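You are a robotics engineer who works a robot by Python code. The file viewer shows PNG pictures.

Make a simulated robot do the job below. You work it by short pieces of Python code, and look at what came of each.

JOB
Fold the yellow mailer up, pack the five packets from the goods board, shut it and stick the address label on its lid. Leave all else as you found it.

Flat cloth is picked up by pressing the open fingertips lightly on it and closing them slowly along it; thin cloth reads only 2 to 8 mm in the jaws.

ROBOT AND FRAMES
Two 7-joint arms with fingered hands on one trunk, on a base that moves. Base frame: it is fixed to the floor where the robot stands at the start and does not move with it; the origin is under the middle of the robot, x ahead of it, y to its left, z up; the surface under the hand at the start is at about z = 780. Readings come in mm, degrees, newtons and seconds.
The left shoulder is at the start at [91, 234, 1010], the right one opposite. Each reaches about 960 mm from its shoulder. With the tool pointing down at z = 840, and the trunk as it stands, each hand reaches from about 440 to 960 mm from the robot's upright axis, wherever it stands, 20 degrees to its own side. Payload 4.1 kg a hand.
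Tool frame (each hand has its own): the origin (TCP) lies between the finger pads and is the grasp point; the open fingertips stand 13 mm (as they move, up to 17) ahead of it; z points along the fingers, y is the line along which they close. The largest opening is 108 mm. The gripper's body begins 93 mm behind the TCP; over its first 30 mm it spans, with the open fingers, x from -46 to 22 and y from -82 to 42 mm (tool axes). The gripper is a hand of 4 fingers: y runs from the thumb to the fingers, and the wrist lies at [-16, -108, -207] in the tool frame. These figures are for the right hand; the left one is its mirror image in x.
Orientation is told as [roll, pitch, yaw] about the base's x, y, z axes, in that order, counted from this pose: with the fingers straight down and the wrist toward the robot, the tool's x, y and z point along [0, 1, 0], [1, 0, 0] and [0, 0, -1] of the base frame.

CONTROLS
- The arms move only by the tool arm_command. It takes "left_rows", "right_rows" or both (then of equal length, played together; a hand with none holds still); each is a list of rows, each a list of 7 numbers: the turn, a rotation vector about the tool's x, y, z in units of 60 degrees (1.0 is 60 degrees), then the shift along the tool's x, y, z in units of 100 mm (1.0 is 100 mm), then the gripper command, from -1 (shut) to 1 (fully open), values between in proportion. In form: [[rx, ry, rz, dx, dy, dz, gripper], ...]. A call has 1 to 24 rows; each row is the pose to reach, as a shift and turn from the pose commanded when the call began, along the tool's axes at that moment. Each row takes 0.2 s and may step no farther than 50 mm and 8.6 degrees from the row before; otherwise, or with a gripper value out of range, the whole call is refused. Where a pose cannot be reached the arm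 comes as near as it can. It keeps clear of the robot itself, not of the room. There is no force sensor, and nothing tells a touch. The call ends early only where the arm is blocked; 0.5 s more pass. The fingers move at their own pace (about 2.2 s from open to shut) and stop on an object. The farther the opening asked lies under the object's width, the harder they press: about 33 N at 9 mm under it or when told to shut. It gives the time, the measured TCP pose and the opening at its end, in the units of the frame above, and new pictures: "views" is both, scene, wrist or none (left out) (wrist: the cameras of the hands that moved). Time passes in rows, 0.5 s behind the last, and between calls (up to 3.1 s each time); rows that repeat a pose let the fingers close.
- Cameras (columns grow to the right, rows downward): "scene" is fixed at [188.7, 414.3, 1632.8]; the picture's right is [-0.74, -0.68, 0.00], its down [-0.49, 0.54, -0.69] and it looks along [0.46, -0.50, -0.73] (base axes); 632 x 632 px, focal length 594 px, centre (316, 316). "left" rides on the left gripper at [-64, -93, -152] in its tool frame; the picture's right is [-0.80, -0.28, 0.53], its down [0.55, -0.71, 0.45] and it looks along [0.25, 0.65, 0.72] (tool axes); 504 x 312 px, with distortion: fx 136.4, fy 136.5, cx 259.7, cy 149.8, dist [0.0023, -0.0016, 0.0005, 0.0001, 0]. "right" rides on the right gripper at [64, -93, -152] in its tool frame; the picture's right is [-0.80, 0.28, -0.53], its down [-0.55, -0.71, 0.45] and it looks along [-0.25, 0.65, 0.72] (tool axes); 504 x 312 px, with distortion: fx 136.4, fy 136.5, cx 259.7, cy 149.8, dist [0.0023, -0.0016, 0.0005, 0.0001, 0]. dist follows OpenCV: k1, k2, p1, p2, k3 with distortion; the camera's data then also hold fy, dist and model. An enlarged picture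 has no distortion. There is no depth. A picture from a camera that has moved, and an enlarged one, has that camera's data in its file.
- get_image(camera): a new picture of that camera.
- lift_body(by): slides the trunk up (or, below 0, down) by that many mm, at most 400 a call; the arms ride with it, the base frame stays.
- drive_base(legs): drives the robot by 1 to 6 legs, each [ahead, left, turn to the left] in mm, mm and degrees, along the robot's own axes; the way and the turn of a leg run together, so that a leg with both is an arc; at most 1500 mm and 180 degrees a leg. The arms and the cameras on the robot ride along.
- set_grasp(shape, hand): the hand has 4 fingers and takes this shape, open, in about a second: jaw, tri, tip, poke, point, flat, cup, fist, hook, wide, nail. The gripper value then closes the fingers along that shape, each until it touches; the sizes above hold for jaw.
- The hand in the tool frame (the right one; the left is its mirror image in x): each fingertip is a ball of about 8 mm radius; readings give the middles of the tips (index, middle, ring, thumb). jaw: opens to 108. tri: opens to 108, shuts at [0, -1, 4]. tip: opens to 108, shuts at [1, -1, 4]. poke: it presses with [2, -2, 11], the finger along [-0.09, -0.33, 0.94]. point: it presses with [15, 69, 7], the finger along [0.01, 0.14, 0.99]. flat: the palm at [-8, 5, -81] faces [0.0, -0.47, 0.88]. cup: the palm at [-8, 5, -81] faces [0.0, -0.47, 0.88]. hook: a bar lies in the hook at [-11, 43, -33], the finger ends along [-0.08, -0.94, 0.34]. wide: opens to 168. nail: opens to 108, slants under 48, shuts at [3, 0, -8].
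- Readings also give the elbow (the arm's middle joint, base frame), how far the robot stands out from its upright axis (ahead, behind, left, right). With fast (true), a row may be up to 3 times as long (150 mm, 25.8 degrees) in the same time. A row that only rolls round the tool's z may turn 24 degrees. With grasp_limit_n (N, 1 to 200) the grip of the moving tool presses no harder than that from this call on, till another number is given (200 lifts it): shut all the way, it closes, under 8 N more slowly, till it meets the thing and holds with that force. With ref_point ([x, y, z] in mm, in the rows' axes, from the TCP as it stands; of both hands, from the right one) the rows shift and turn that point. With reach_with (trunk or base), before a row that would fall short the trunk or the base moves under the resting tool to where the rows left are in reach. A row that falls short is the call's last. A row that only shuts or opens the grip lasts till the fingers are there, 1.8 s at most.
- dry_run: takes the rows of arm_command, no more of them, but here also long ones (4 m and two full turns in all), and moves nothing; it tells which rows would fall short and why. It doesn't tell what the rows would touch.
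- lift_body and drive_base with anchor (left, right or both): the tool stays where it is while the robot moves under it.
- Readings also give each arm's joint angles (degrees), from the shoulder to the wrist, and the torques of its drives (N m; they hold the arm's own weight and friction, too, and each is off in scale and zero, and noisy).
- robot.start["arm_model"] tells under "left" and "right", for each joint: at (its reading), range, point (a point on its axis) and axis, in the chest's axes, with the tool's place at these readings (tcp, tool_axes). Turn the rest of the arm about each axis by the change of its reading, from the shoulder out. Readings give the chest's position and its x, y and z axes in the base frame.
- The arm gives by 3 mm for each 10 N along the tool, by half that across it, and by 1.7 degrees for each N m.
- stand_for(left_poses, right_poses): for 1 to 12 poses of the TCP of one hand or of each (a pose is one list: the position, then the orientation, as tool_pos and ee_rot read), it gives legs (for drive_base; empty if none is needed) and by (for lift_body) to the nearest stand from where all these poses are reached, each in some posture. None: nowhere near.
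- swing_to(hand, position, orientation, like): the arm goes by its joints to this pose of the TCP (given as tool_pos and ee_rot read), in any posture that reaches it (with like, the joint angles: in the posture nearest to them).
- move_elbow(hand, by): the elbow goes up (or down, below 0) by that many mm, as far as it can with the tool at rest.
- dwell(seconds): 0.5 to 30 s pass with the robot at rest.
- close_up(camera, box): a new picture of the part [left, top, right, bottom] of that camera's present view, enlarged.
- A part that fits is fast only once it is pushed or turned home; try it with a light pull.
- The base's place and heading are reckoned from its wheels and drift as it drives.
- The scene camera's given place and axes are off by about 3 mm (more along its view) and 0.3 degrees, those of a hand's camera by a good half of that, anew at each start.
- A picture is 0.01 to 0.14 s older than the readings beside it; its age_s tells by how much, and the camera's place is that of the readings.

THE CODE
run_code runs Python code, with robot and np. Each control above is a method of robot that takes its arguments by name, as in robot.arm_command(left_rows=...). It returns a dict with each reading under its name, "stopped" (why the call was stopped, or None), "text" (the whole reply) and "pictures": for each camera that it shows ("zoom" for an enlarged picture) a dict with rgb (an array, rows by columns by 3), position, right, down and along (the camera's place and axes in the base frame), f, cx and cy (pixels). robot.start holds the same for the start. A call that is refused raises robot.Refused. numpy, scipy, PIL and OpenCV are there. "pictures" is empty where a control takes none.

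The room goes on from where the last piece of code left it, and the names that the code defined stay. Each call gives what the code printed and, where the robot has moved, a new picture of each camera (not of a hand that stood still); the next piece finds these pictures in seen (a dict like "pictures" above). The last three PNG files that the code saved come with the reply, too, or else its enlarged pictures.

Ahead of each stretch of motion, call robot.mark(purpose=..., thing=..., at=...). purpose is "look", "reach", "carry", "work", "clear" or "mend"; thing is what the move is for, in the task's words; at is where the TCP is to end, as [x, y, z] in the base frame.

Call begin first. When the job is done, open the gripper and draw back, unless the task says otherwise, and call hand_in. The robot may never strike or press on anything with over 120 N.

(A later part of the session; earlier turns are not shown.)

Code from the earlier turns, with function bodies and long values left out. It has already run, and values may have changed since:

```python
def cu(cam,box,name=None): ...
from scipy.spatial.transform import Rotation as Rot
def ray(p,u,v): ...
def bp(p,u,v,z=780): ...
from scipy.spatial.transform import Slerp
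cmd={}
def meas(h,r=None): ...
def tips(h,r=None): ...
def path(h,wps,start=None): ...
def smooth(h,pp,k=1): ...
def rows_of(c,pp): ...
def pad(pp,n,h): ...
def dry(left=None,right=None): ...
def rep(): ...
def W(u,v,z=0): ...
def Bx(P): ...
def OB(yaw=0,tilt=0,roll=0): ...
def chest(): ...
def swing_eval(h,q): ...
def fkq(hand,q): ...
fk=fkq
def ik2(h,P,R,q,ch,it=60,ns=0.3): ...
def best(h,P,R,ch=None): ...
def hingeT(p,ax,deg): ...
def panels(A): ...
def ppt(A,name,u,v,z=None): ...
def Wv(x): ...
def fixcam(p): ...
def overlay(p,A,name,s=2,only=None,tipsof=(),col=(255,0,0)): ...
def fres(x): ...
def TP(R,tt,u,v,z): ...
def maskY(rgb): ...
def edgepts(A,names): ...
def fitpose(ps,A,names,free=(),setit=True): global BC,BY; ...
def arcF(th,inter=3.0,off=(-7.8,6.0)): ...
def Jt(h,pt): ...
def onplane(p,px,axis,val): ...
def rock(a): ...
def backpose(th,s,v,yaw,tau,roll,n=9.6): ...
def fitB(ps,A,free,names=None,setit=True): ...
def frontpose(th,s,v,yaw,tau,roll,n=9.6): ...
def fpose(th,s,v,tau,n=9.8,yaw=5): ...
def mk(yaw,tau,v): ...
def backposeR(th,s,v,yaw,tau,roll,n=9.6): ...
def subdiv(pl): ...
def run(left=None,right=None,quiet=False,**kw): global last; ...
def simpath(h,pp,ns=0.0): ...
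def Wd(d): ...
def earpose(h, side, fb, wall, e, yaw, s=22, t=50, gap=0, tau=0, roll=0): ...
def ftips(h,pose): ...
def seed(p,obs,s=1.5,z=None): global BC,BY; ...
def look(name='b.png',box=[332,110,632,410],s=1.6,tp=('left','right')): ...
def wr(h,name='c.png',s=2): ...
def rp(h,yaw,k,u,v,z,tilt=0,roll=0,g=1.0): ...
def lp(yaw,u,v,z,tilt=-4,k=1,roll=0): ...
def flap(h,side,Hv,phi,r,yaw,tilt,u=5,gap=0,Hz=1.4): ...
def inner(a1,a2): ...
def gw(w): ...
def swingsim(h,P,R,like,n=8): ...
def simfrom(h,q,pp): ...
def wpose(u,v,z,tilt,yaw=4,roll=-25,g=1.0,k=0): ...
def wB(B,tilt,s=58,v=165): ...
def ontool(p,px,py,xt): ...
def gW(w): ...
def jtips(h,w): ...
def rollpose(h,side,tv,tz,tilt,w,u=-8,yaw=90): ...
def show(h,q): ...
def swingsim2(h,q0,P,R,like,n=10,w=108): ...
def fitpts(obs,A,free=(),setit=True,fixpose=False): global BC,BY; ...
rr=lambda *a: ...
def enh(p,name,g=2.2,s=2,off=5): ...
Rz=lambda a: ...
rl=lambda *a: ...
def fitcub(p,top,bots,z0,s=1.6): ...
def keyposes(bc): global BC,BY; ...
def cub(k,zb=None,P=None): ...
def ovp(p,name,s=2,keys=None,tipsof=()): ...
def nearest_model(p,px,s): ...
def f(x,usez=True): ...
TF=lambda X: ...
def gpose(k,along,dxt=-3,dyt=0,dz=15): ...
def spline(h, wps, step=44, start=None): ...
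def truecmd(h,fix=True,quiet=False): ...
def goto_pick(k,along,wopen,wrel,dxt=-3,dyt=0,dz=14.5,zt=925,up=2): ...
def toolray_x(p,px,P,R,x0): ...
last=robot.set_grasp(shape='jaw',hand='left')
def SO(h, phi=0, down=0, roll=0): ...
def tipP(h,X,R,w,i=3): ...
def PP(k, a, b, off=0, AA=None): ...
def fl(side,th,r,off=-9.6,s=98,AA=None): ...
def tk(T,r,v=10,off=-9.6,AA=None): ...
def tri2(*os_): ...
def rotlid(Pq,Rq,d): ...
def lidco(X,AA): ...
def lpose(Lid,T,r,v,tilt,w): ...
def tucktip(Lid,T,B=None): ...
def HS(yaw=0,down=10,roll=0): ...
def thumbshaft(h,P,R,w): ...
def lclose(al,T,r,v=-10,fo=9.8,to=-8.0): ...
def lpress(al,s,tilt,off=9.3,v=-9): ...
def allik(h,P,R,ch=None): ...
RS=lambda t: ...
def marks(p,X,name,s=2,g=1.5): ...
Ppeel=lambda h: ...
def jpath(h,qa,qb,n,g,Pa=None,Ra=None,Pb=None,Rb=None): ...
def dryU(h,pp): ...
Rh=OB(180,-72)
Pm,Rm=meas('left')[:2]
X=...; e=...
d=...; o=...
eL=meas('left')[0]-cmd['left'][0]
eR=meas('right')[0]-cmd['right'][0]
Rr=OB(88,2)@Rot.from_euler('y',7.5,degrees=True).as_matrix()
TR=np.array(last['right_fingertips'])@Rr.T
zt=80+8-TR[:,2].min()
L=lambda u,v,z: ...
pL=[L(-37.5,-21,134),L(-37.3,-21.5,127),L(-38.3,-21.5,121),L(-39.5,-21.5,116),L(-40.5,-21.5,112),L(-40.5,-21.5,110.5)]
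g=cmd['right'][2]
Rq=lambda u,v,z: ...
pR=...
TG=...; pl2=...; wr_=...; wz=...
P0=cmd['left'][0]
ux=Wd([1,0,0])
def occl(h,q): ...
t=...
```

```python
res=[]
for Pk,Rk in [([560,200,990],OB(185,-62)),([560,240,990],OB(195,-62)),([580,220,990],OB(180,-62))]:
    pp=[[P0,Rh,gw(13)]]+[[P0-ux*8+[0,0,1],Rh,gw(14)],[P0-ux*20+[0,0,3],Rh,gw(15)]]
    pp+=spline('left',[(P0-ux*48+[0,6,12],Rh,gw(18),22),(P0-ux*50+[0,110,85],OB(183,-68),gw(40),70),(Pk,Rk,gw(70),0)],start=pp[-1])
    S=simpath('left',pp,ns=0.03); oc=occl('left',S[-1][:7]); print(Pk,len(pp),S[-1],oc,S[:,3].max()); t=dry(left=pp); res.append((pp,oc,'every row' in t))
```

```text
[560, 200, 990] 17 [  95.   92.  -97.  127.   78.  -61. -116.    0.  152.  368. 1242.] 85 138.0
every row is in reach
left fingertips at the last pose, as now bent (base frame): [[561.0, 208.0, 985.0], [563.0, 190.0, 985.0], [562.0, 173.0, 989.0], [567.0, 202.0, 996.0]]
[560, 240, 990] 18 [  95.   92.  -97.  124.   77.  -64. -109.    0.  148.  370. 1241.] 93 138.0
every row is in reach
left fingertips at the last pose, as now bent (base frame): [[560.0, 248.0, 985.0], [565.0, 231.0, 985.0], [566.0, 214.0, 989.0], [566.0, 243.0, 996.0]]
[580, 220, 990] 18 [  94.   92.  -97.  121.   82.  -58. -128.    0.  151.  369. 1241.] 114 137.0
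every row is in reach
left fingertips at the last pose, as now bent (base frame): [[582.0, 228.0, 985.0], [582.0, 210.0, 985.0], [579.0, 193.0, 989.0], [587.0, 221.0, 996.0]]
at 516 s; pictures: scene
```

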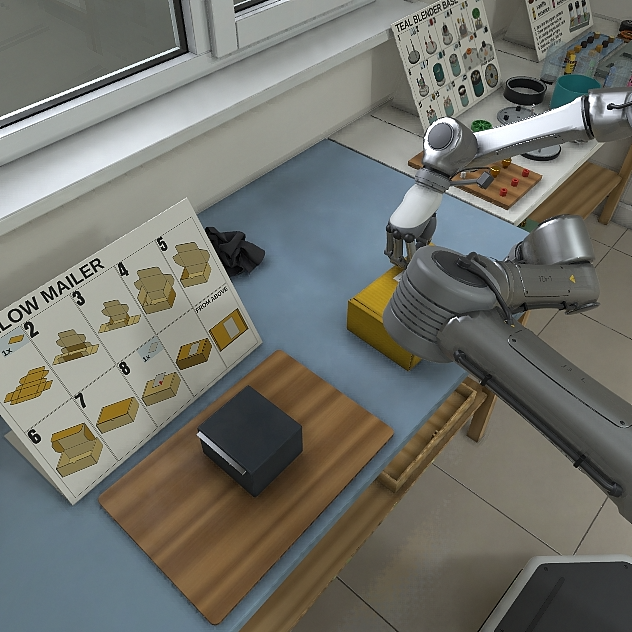

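```python
pp=[[P0,Rh,gw(14)],[P0-ux*7+[0,0,0.5],Rh,gw(14)],[P0-ux*18+[0,0,2],Rh,gw(15)],[P0-ux*33+[0,0,6],Rh,gw(17)],[P0-ux*46+[0,4,14],Rh,gw(20)]]
robot.mark(purpose='clear',thing='address label',at=pp[-1][0].round(0).tolist())
r=run(left=pp); print(Bx(tips('right')).round(1),Bx(tips('left')).round(1))
wz=cu('left',[215,115,345,235]); marks(wz,TG,'b.png',2.5,1.2)
wr_=cu('right',[150,90,330,225]); marks(wr_,TG,'c.png',2.5,1.2)
```

```text
t 518.5
  left [ 504.4 -312.5  902.9] [  0.2  71.8 179.6] err [-0.2 -0.6 -0.1] 0.2 w 23.1 q [ 98.  20. -96. 117.  56. -84. -56.] elb [ 397.   -4. 1179.]
     tips tool [[-8.5, 17.7, 4.3], [10.3, 25.5, 6.3], [26.5, 18.4, -0.4], [-0.1, -18.2, 3.1]]
  right [ 629.2 -319.1  871.7] [ 7.3 -2.3 87.4] err [0.9 3.  3.1] 0.4 w 0.0 q [  96.   42. -124.   59.   -3.   58.   89.] elb [ 372. -565. 1187.]
     tips tool [[10.4, 10.2, 6.7], [-9.6, -4.7, 1.0], [-26.9, 2.9, -0.5], [4.2, 4.6, -0.2]]
[[ 26.2 -10.8  87. ]
 [ 46.2 -26.6  89.5]
 [ 63.8 -19.6  89.1]
 [ 33.  -16.9  92.8]] [[-89.3  -7.7 104.9]
 [-89.9 -26.5  96.9]
 [-94.  -42.7 105.8]
 [-79.3 -16.1 139.4]]
at 519 s; pictures: scene, left, b.png, c.png
```

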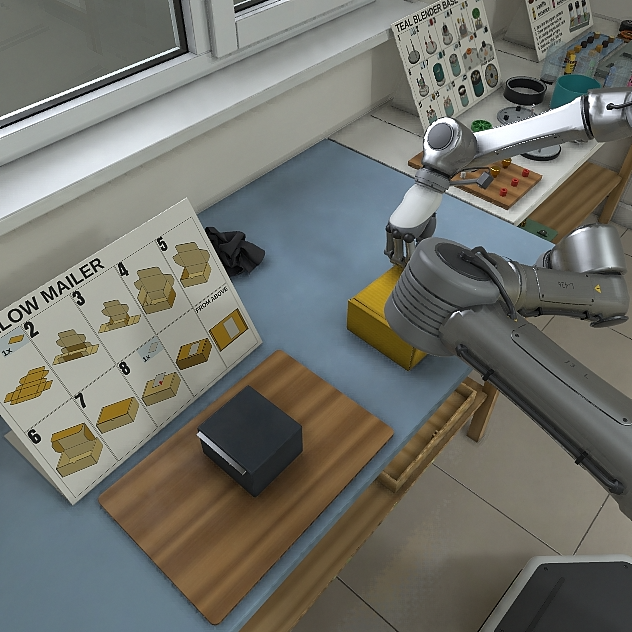

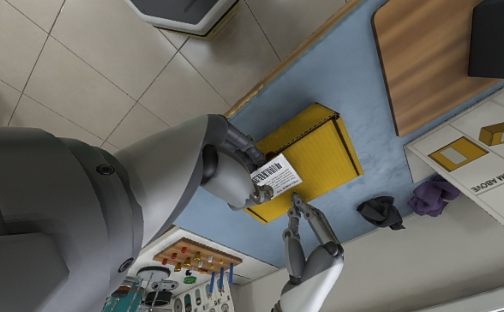

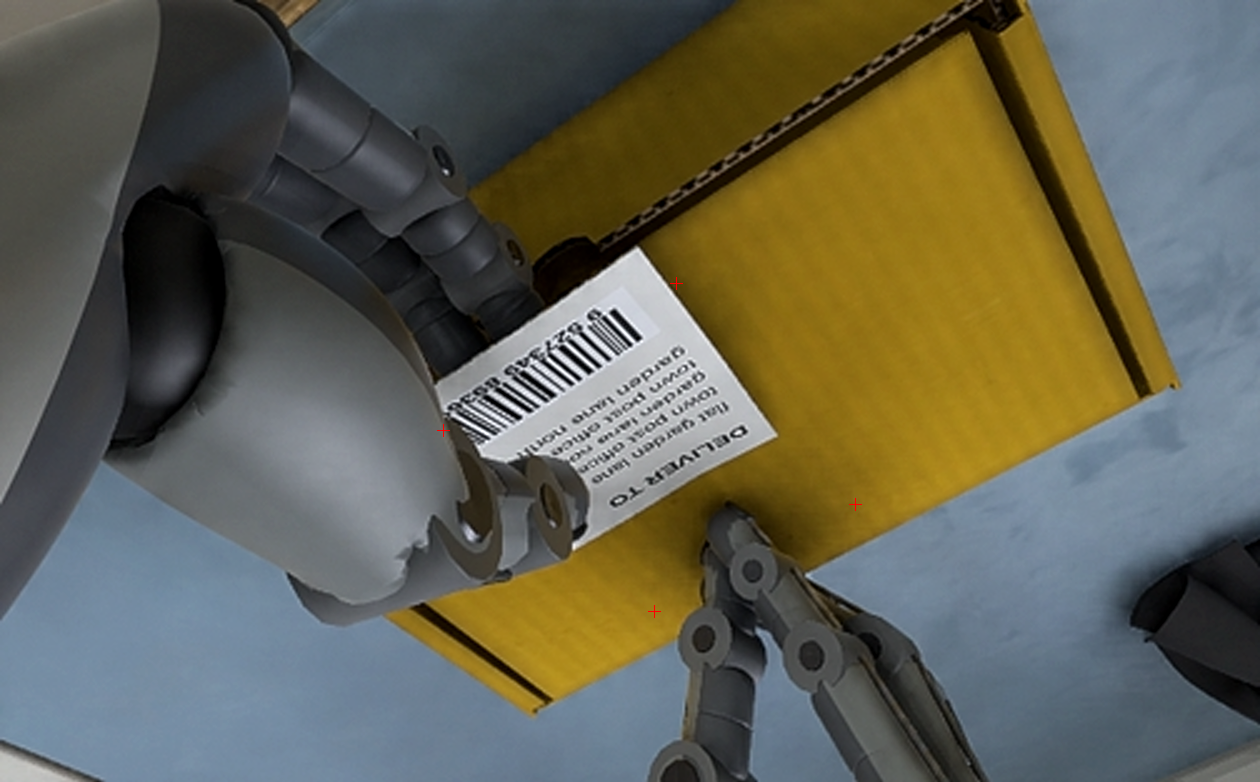

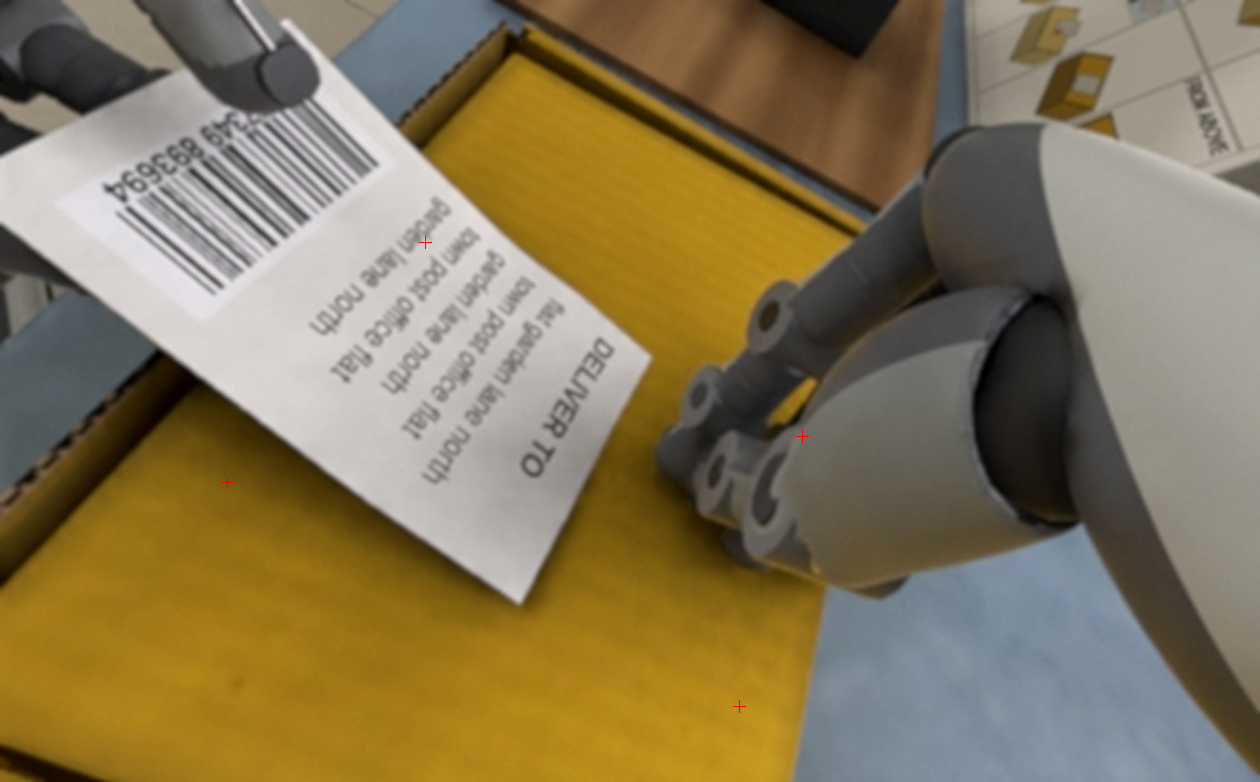

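```python
wr2=cu('right',[90,50,270,190]); marks(wr2,list(tips('left')),'a.png',2.5,1.3)
wz2=cu('left',[235,140,315,205]); marks(wz2,list(tips('left')),'b.png',2.5,1.5)
Pm,Rm=meas('left')[:2]
for nm,a,b in [('far L',(777,436),(653,356)),('near L',(638,246),(287,18))]:
    X,e=tri2((wz,a,2.5),(wr_,b,2.5)); print(nm,Bx(X).round(1),e,(Rm.T@(X-Pm)).round(1))
print(last['text'])
```

```text
far L [ 7.6 15.1 85. ] [1.2, 1.2] [-31.5   6.3 102.6]
near L [-99.6  24.6 119. ] [1.3, 1.3] [-40.8   7.6  -9.9]
time: 518.5
left_tool_pos: [504.4, -312.5, 902.9]
left_ee_rot: [0.2, 71.8, 179.6]
left_gripper_width: 23.1
left_shape: jaw
left_fingertips: [[-8.5, 17.7, 4.3], [10.3, 25.5, 6.3], [26.5, 18.4, -0.4], [-0.1, -18.2, 3.1]]
left_joint angles: [98.3, 20.1, -95.8, 117.0, 56.2, -83.5, -56.1]
left_joint torques: [20.72, 6.94, 10.34, -0.21, -1.39, -0.59, -0.25]
left_elbow: [397.0, -3.6, 1178.6]
right_tool_pos: [629.2, -319.1, 871.7]
right_ee_rot: [7.3, -2.3, 87.4]
right_gripper_width: 0.0
right_shape: jaw
right_fingertips: [[10.4, 10.2, 6.7], [-9.6, -4.7, 1.0], [-26.9, 2.9, -0.5], [4.2, 4.6, -0.2]]
right_joint angles: [95.6, 41.6, -124.0, 59.3, -3.2, 58.2, 89.1]
right_joint torques: [23.86, 7.07, 4.85, -3.36, 0.49, -0.06, 0.04]
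right_elbow: [372.3, -565.2, 1186.9]
left joints allow a turn about the tool's z of: [90.0, -190.0]
trunk travel left (down, up): [-615.0, 325.0]
robot x, y, heading: [-78.6, -208.1, -0.3]
stands out: [790.0, 289.0, 304.0, 437.0]
chest position: [-72.7, -207.5, 1107.7]
chest axes: [[1.0, -0.0077, -0.0039], [0.0077, 1.0, 0.001], [0.0039, -0.001, 1.0]]
at 522 s; pictures: a.png, b.png
```

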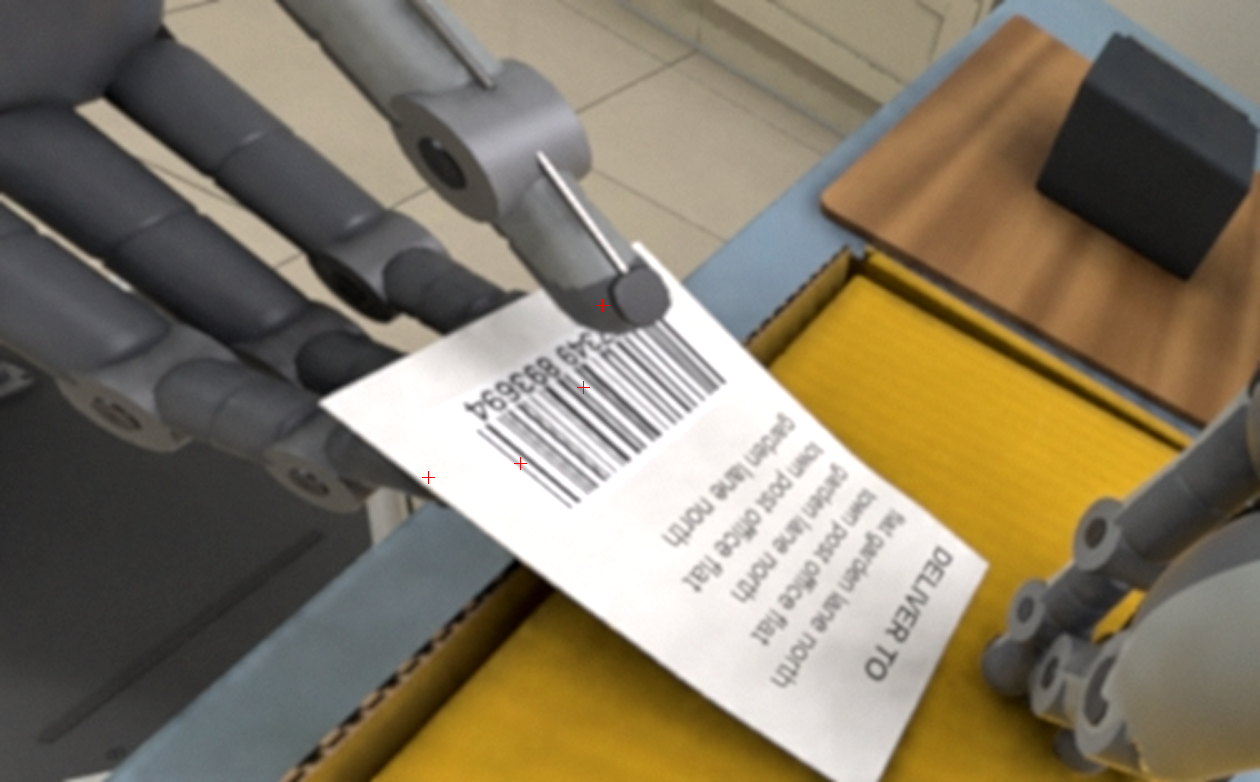

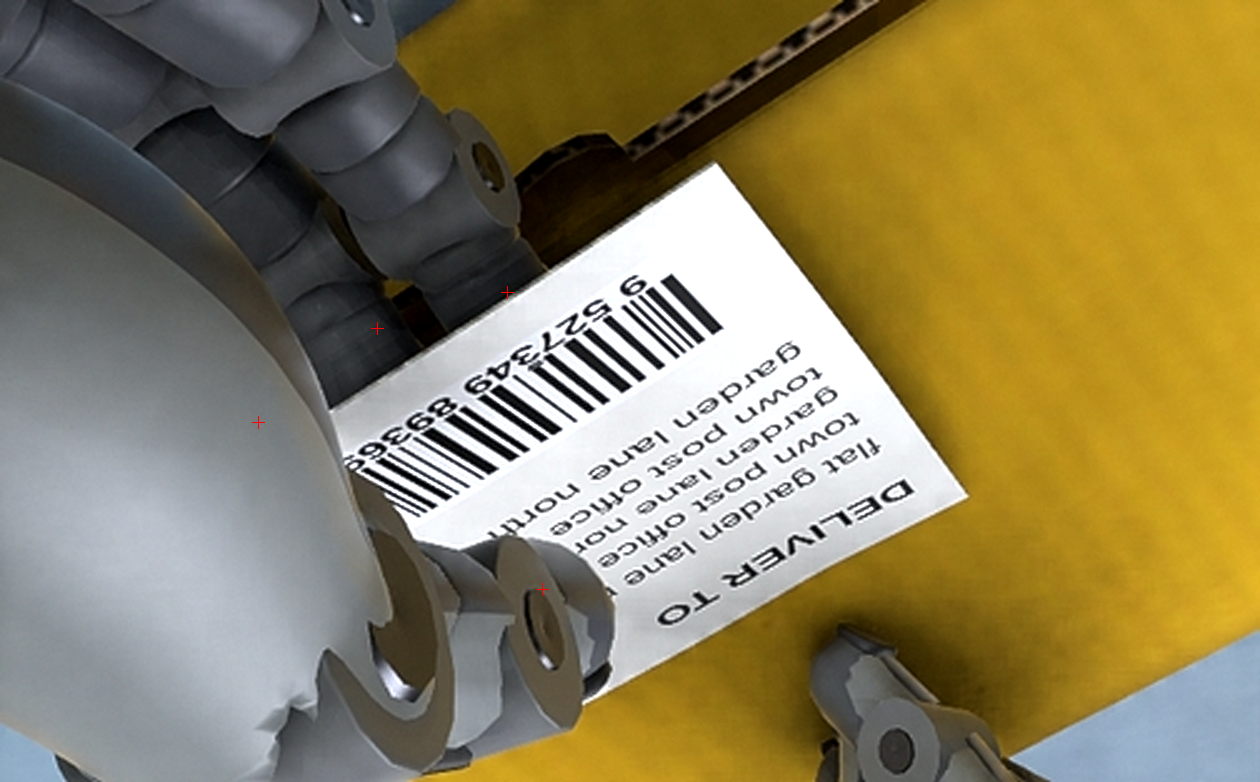

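```python
Rr=OB(88,2)@Rot.from_euler('y',6,degrees=True).as_matrix()
Pc=cmd['right'][0]
pR=[[Pc+[0,0,10],cmd['right'][1],gw(6)],[Pc+[-2,-6,26],Rr,gw(18)],[Pc+[-4,-18,40],Rr,gw(30)],[Pc+[-5,-24,44],Rr,gw(30)]]
robot.mark(purpose='mend',thing='address label',at=pR[-1][0].round(0).tolist())
r=run(right=pR,quiet=True)
robot.mark(purpose='mend',thing='address label',at=cmd['left'][0].round(0).tolist())
r=run(left=[[cmd['left'][0],Rh,-1]],grasp_limit_n=6)
wz=cu('left',[215,115,345,235]); marks(wz,TG,'b.png',2.5,1.2)
wr_=cu('right',[110,50,310,205]); marks(wr_,TG,'c.png',2.5,1.2)
```

```text
t 525.2
  left [ 504.6 -312.3  903. ] [ -0.2  71.8 179.4] err [ 0.  -0.4  0. ] 0.2 w 4.7 q [ 98.  20. -96. 117.  56. -84. -56.] elb [ 395.   -5. 1180.]
     tips tool [[-9.6, 13.9, 3.9], [8.6, 6.2, 3.6], [27.5, 6.6, -0.3], [-2.1, -4.9, 2.5]]
  right [ 622.7 -344.4  911.7] [ 5.9 -2.  87.5] err [-0.6  1.7 -0.9] 0.1 w 29.2 q [  99.   47. -124.   64.   -5.   59.   90.] elb [ 353. -586. 1220.]
     tips tool [[8.4, 23.0, 4.3], [-9.1, 23.1, 5.2], [-26.4, 22.7, -0.2], [-1.3, -21.8, 3.0]]
at 525 s; pictures: scene, right, left, b.png, c.png
```

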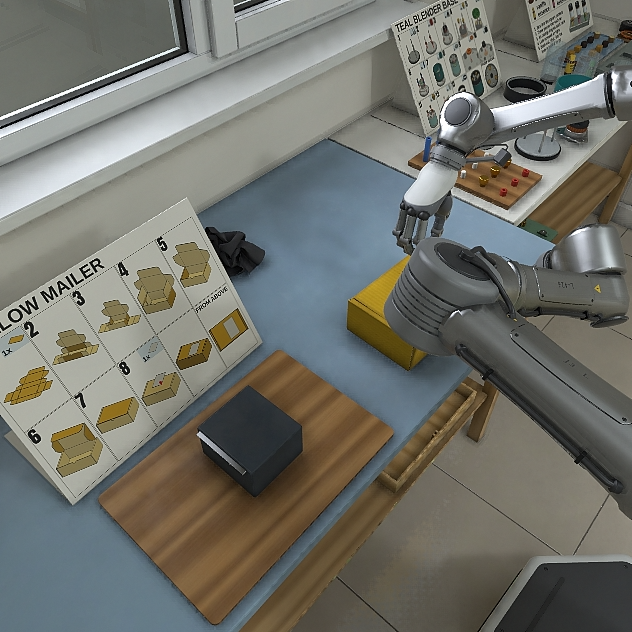

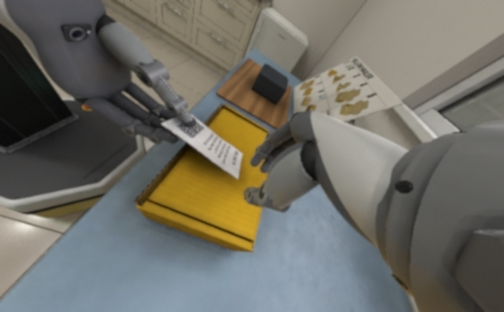

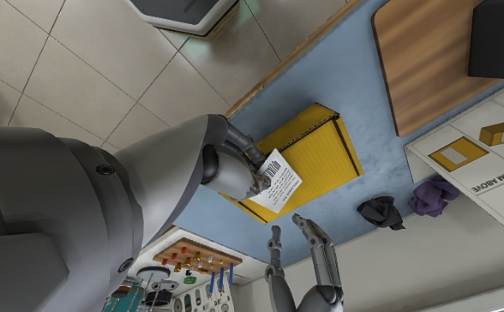

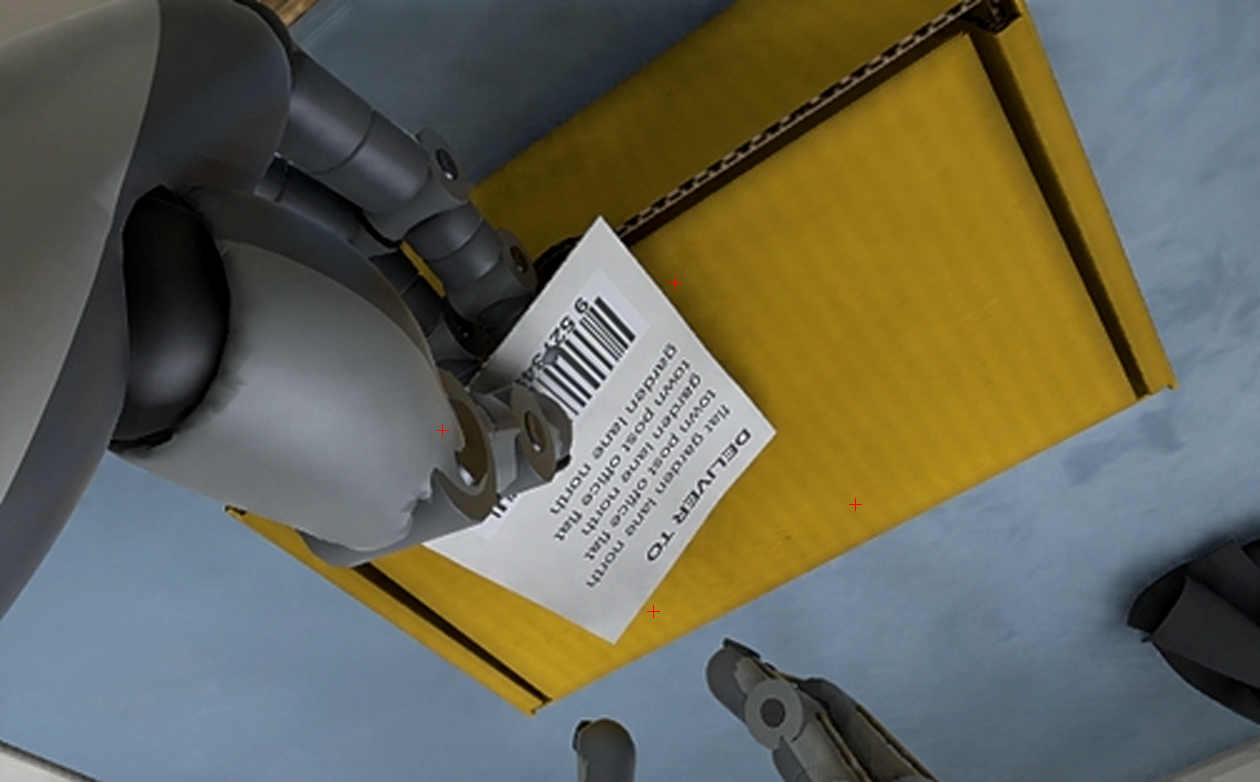

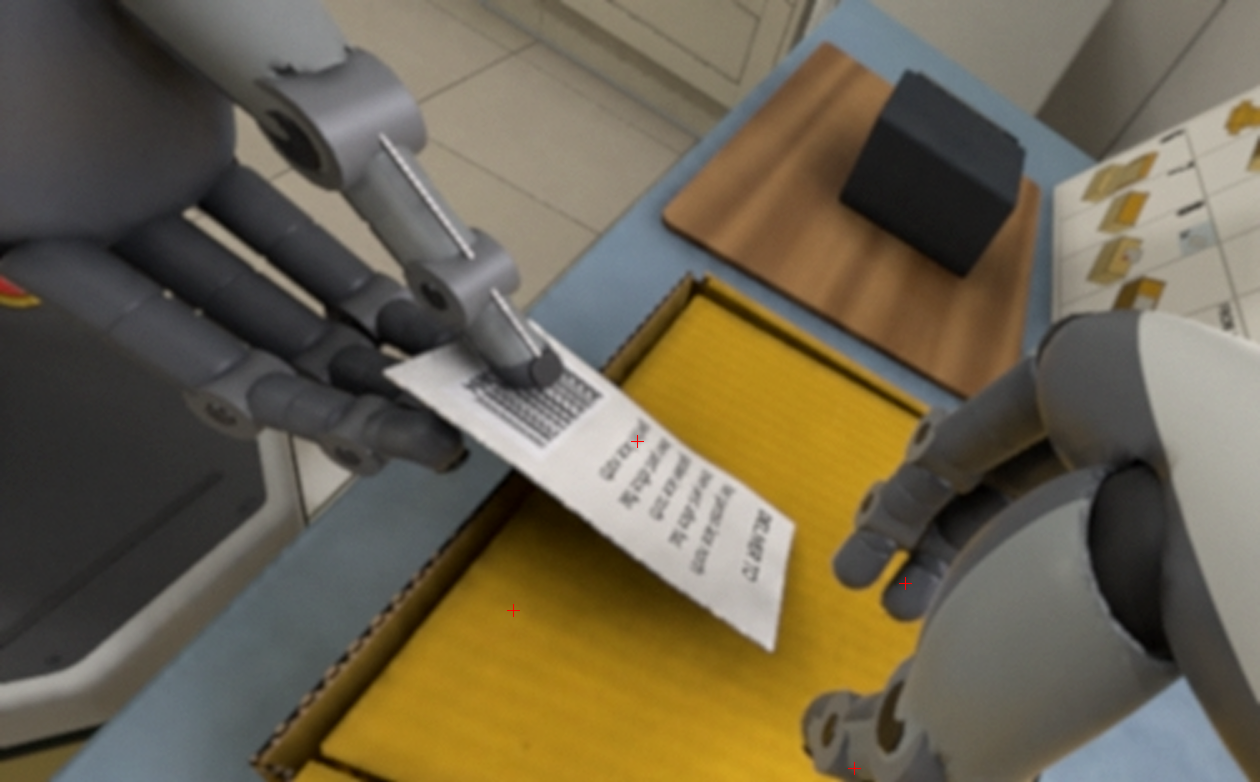

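```python
r=robot.dwell(seconds=0.5); last=r; rep()
wz=cu('left',[215,115,345,235]); marks(wz,TG,'b.png',2.5,1.2)
wr_=cu('right',[130,80,290,200]); marks(wr_,TG,'c.png',2.5,1.2)
```

```text
t 525.7
  left [ 504.6 -312.3  903. ] [ -0.2  71.8 179.4] err [ 0.  -0.4  0. ] 0.2 w 2.0 q [ 98.  20. -96. 117.  56. -84. -56.] elb [ 395.   -5. 1180.]
     tips tool [[-8.1, 14.4, 3.8], [9.1, 4.8, 4.5], [27.0, 6.1, 0.3], [-2.1, -4.9, 2.5]]
  right [ 622.7 -344.4  911.8] [ 5.9 -2.  87.5] err [-0.6  1.7 -0.8] 0.1 w 29.2 q [  99.   47. -124.   64.   -5.   59.   90.] elb [ 353. -586. 1220.]
     tips tool [[8.4, 23.0, 4.3], [-9.1, 23.1, 5.2], [-26.4, 22.7, -0.2], [-1.3, -21.8, 3.0]]
at 526 s; pictures: scene, b.png, c.png
```

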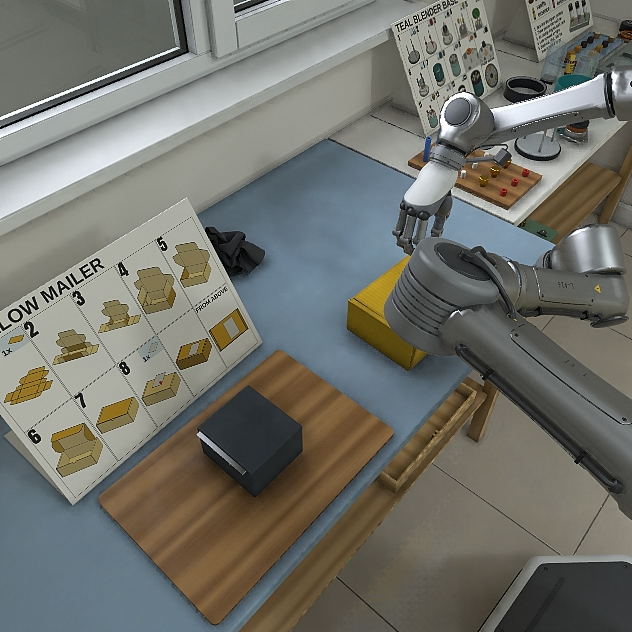

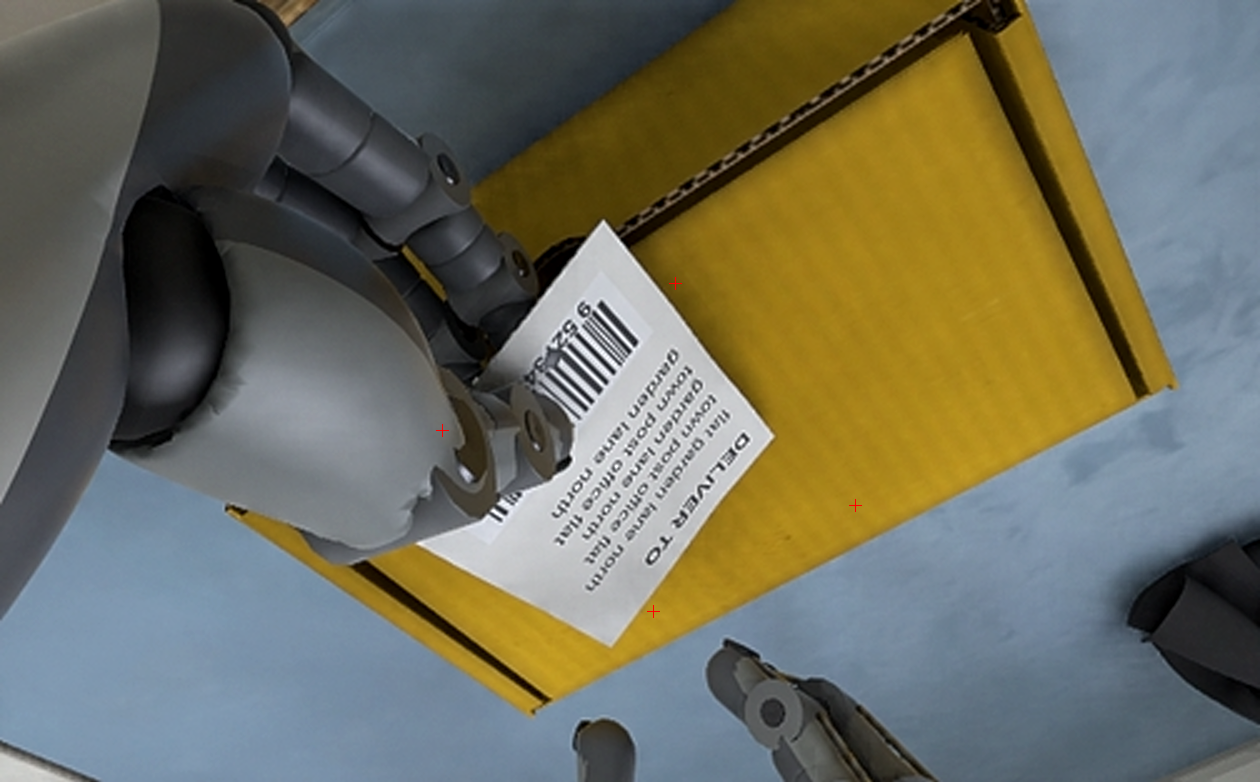

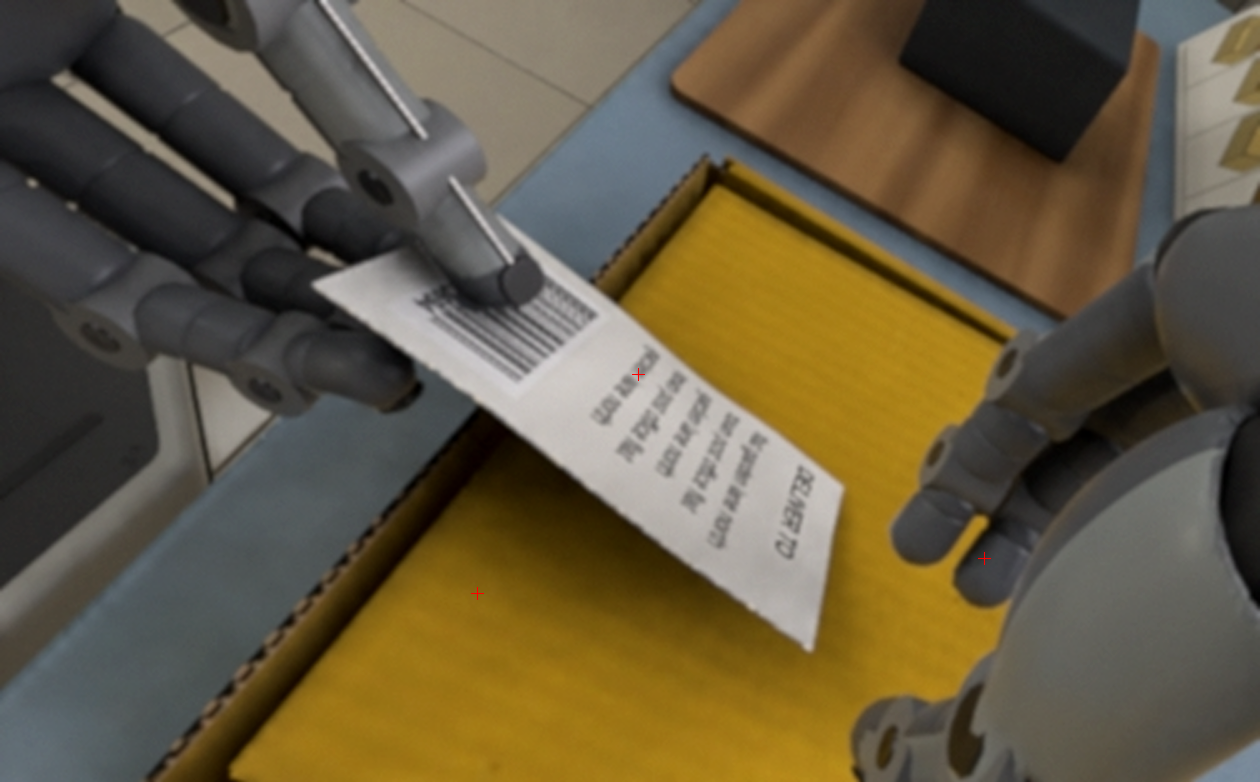

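```python
Pm,Rm=meas('left')[:2]
for nm,a,b in [('lid FL',(966,33),(722,186))]:
    X,e=tri2((wz,a,2.5),(wr_,b,2.5)); print(nm,Bx(X).round(1),e)
LT2=[]
for nm,a,b in [('far L',(775,437),(845,488)),('far R',(612,647),(811,652))]:
    X,e=tri2((wz,a,2.5),(wr_,b,2.5)); LT2.append(Rm.T@(X-Pm)); print(nm,Bx(X).round(1),e,LT2[-1].round(1))
print(np.linalg.norm(LT2[0]-LT2[1]))
def onray(p,px,s,X0,L,near=True):
    o,d=ray(p,px[0]/s,px[1]/s); d=d/np.linalg.norm(d); b=(X0-o)@d; q=b*b-((X0-o)@(X0-o)-L*L); return o+d*(b-np.sqrt(max(q,0)))
for nm,p_,px,k in [('near L',wz,(604,220),0),('near R',wr_,(312,285),1)]:
    X=onray(p_,px,2.5,Pm+Rm@LT2[k],113.5); LT2.append(Rm.T@(X-Pm)); print(nm,Bx(X).round(1),LT2[-1].round(1))
LT2=np.array(LT2); print(np.linalg.norm(LT2[2]-LT2[3]))
ax_=(LT2[0]+LT2[1]-LT2[2]-LT2[3])/2; wd_=LT2[1]-LT2[0]
print('axis yaw,pitch',np.degrees(np.arctan2(ax_[0],ax_[2])),np.degrees(np.arctan2(ax_[1],ax_[2])),'roll far',np.degrees(np.arctan2(wd_[1],wd_[0])),'edge skew',np.degrees(np.arcsin(wd_[2]/np.linalg.norm(wd_))))
```

```text
lid FL [-72.1 105.7  81.3] [1.6, 1.6]
far L [ 8.4 14.3 83.9] [0.8, 0.8] [-30.    7.4 103.6]
far R [ 11.6 -53.3 115.9] [0.3, 0.3] [ 37.5 -24.1  96.5]
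74.8553571854142
near L [-102.6   19.9  107.2] [-35.9  19.9  -9. ]
near R [-74.  -75.7 187. ] [ 59.7 -64.9  -7. ]
127.81281188270279
axis yaw,pitch -4.311978065231201 7.466722647810738 roll far -24.986160328697224 edge skew -5.447652113404145
at 526 s; pictures: none, as the robot has not moved
```

```python
ew=LT2[1]-LT2[0]; ew/=np.linalg.norm(ew); el=LT2[0]-LT2[2]; el-=ew*(el@ew); el/=np.linalg.norm(el); Ft=np.c_[ew,el,np.cross(ew,el)]
farT=(LT2[0]+LT2[1])/2
def RL(pitch,roll=0,yaw=0):
    a=np.radians(pitch); l=Wd([np.cos(a),0,-np.sin(a)]); w=Wd([0,-1,0]); F=np.c_[w,l,np.cross(w,l)]
    return Rot.from_euler('z',yaw,degrees=True).as_matrix()@Rot.from_rotvec(l*np.radians(roll)).as_matrix()@F@Ft.T
pts_=np.array([[27,6,.3],[27,15,-17],[27,29,-41],[27,29,-90],[-8,14.4,3.8],[-8,22,-18],[-8,33,-41],[9,5,4.5]]); rad=np.array([8,9,11,12,8,9,11,8])
for pitch in (17,20,23):
  for roll in (0,-6):
    R=RL(pitch,roll); P=W(57,-19,81)-R@farT; X=Bx(P+pts_@R.T)
    print(pitch,roll,'TCP',Bx(P).round(1),'bottoms',(X[:,2]-rad).round(0),'u',X[:,0].round(0),'farcorners z',Bx(P+LT2[:2]@R.T)[:,2].round(0),'wrist',Bx(P+R@[16,-108,-207]).round(0))
R=RL(20); P=W(57,-19,81)-R@farT
pp=spline('left',[(P+[0,0,20],R,-1,0)],step=12); print(len(pp),simpath('left',pp,ns=0.03)[-1]); t=dry(left=pp)
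```

```text
17 0 TCP [-38.5 -21.6 112.1] bottoms [88. 85. 81. 97. 94. 95. 92. 95.] u [ -42.  -62.  -89. -135.  -40.  -63.  -88.  -37.] farcorners z [81. 81.] wrist [-192. -101.  270.]
17 -6 TCP [-38.4 -21.4 112.4] bottoms [ 90.  88.  83. 100.  93.  94.  91.  95.] u [ -42.  -61.  -89. -134.  -40.  -63.  -88.  -37.] farcorners z [77. 85.] wrist [-189.  -89.  278.]
20 0 TCP [-36.7 -21.6 117.1] bottoms [ 93.  92.  88. 107.  99. 101. 100.  99.] u [ -42.  -61.  -88. -133.  -38.  -61.  -87.  -36.] farcorners z [81. 81.] wrist [-181. -101.  283.]
20 -6 TCP [-36.7 -21.4 117.3] bottoms [ 95.  94.  90. 110.  98. 100.  98. 100.] u [ -41.  -60.  -88. -132.  -39.  -62.  -87.  -35.] farcorners z [77. 85.] wrist [-179.  -89.  291.]
23 0 TCP [-34.7 -21.6 121.9] bottoms [ 98.  98.  96. 117. 104. 107. 107. 104.] u [ -40.  -60.  -87. -131.  -37.  -60.  -85.  -34.] farcorners z [81. 81.] wrist [-170. -101.  295.]
23 -6 TCP [-34.6 -21.4 122.2] bottoms [100. 100.  98. 120. 103. 106. 106. 105.] u [ -39.  -59.  -86. -130.  -37.  -60.  -86.  -34.] farcorners z [77. 85.] wrist [-167.  -89.  303.]
6 [ 107.   11.  -98.   96.   79.  -88.  -85.    0.  381.  -80. 1212.]
every row is in reach
left fingertips at the last pose, as now bent (base frame): [[554.0, -305.0, 907.0], [556.0, -324.0, 908.0], [550.0, -340.0, 901.0], [560.0, -318.0, 921.0]]
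at 526 s; pictures: scene
```

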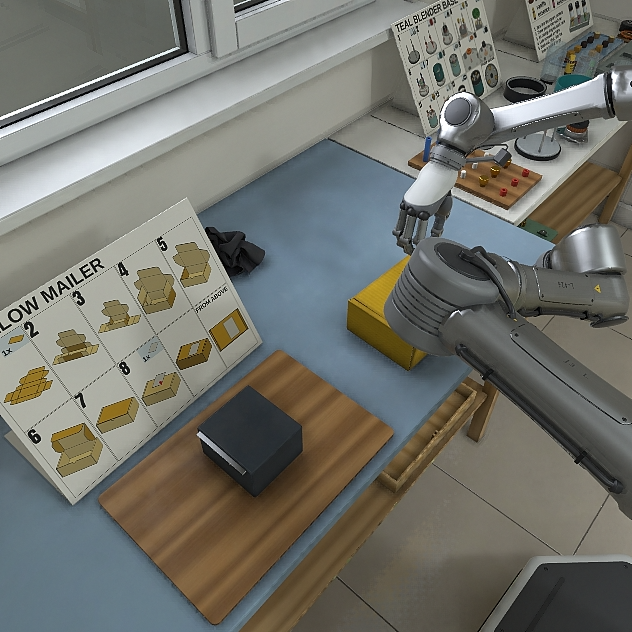

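```python
R2=RL(20,-2); eL=meas('left')[0]-cmd['left'][0]
F0=Bx(Pm+Rm@farT); print(F0.round(1)); s2=Slerp([0,1],Rot.from_matrix([cmd['left'][1],R2]))
pL=[]
for t_,F in [(.2,(11,-19.5,103)),(.42,(15,-19.4,103)),(.64,(24,-19.2,101)),(.85,(36,-19,99)),(1,(48,-19,97)),(1,(55,-19,96)),(1,(57,-19,95))]:
    R=s2(t_).as_matrix(); P=W(*F)-R@farT; pL.append([P-eL,R,-1]); print(Bx(P).round(0),Bx(P+LT2[:2]@R.T)[:,2].round(0),(Bx(P+pts_@R.T)[:,2]-rad).min().round(0))
Pc=cmd['right'][0]; pR=[[Pc+np.array([0,4,14])*k,Rr,gw(30)] for k in (.35,.7,1)]
t=dry(left=pL,right=pR)
if 'every row' in t:
    robot.mark(purpose='mend',thing='address label',at=pL[-1][0].round(0).tolist())
    r=run(left=pL,right=pR)
    wz=cu('left',[215,115,345,235]); marks(wz,TG,'b.png',2.5,1.2)
    wr_=cu('right',[150,80,310,200]); marks(wr_,TG,'c.png',2.5,1.2)
    pl2=cu('scene',[342,210,512,380]); marks(pl2,TG,'a.png',1.6,1.2)
```

```text
[ 10.  -19.5  99.9]
[-86. -17. 129.] [ 90. 116.] 101.0
[-81. -18. 132.] [ 93. 113.] 104.0
[-71. -19. 133.] [ 94. 108.] 105.0
[-58. -20. 133.] [ 95. 103.] 105.0
[-46. -22. 133.] [96. 98.] 105.0
[-39. -22. 132.] [95. 97.] 104.0
[-37. -22. 131.] [94. 96.] 103.0
every row is in reach
left fingertips at the last pose, as now bent (base frame): [[554.0, -305.0, 901.0], [556.0, -324.0, 902.0], [550.0, -340.0, 896.0], [560.0, -318.0, 915.0]]
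right fingertips at the last pose, as now bent (base frame): [[615.0, -318.0, 925.0], [634.0, -319.0, 922.0], [651.0, -320.0, 925.0], [623.0, -364.0, 923.0]]
t 527.6
  left [ 554.9 -318.7  910.3] [-42.8  55.4 137. ] err [-0.6 -0.7 -0.6] 0.3 w 1.3 q [104.  12. -96.  97.  76. -89. -83.] elb [ 381.  -70. 1200.]
     tips tool [[-8.5, 13.0, 4.2], [10.2, 5.4, 4.1], [27.0, 5.4, 0.4], [-1.8, -5.2, 3.0]]
  right [ 623.5 -339.9  926.9] [ 5.9 -2.  87.5] err [0.2 2.2 0.3] 0.1 w 29.2 q [ 101.   47. -124.   64.   -6.   59.   91.] elb [ 353. -589. 1224.]
     tips tool [[8.4, 23.0, 4.3], [-9.1, 23.1, 5.2], [-26.4, 22.7, -0.2], [-1.3, -21.8, 3.0]]
at 528 s; pictures: scene, right, left, b.png, c.png, a.png
```

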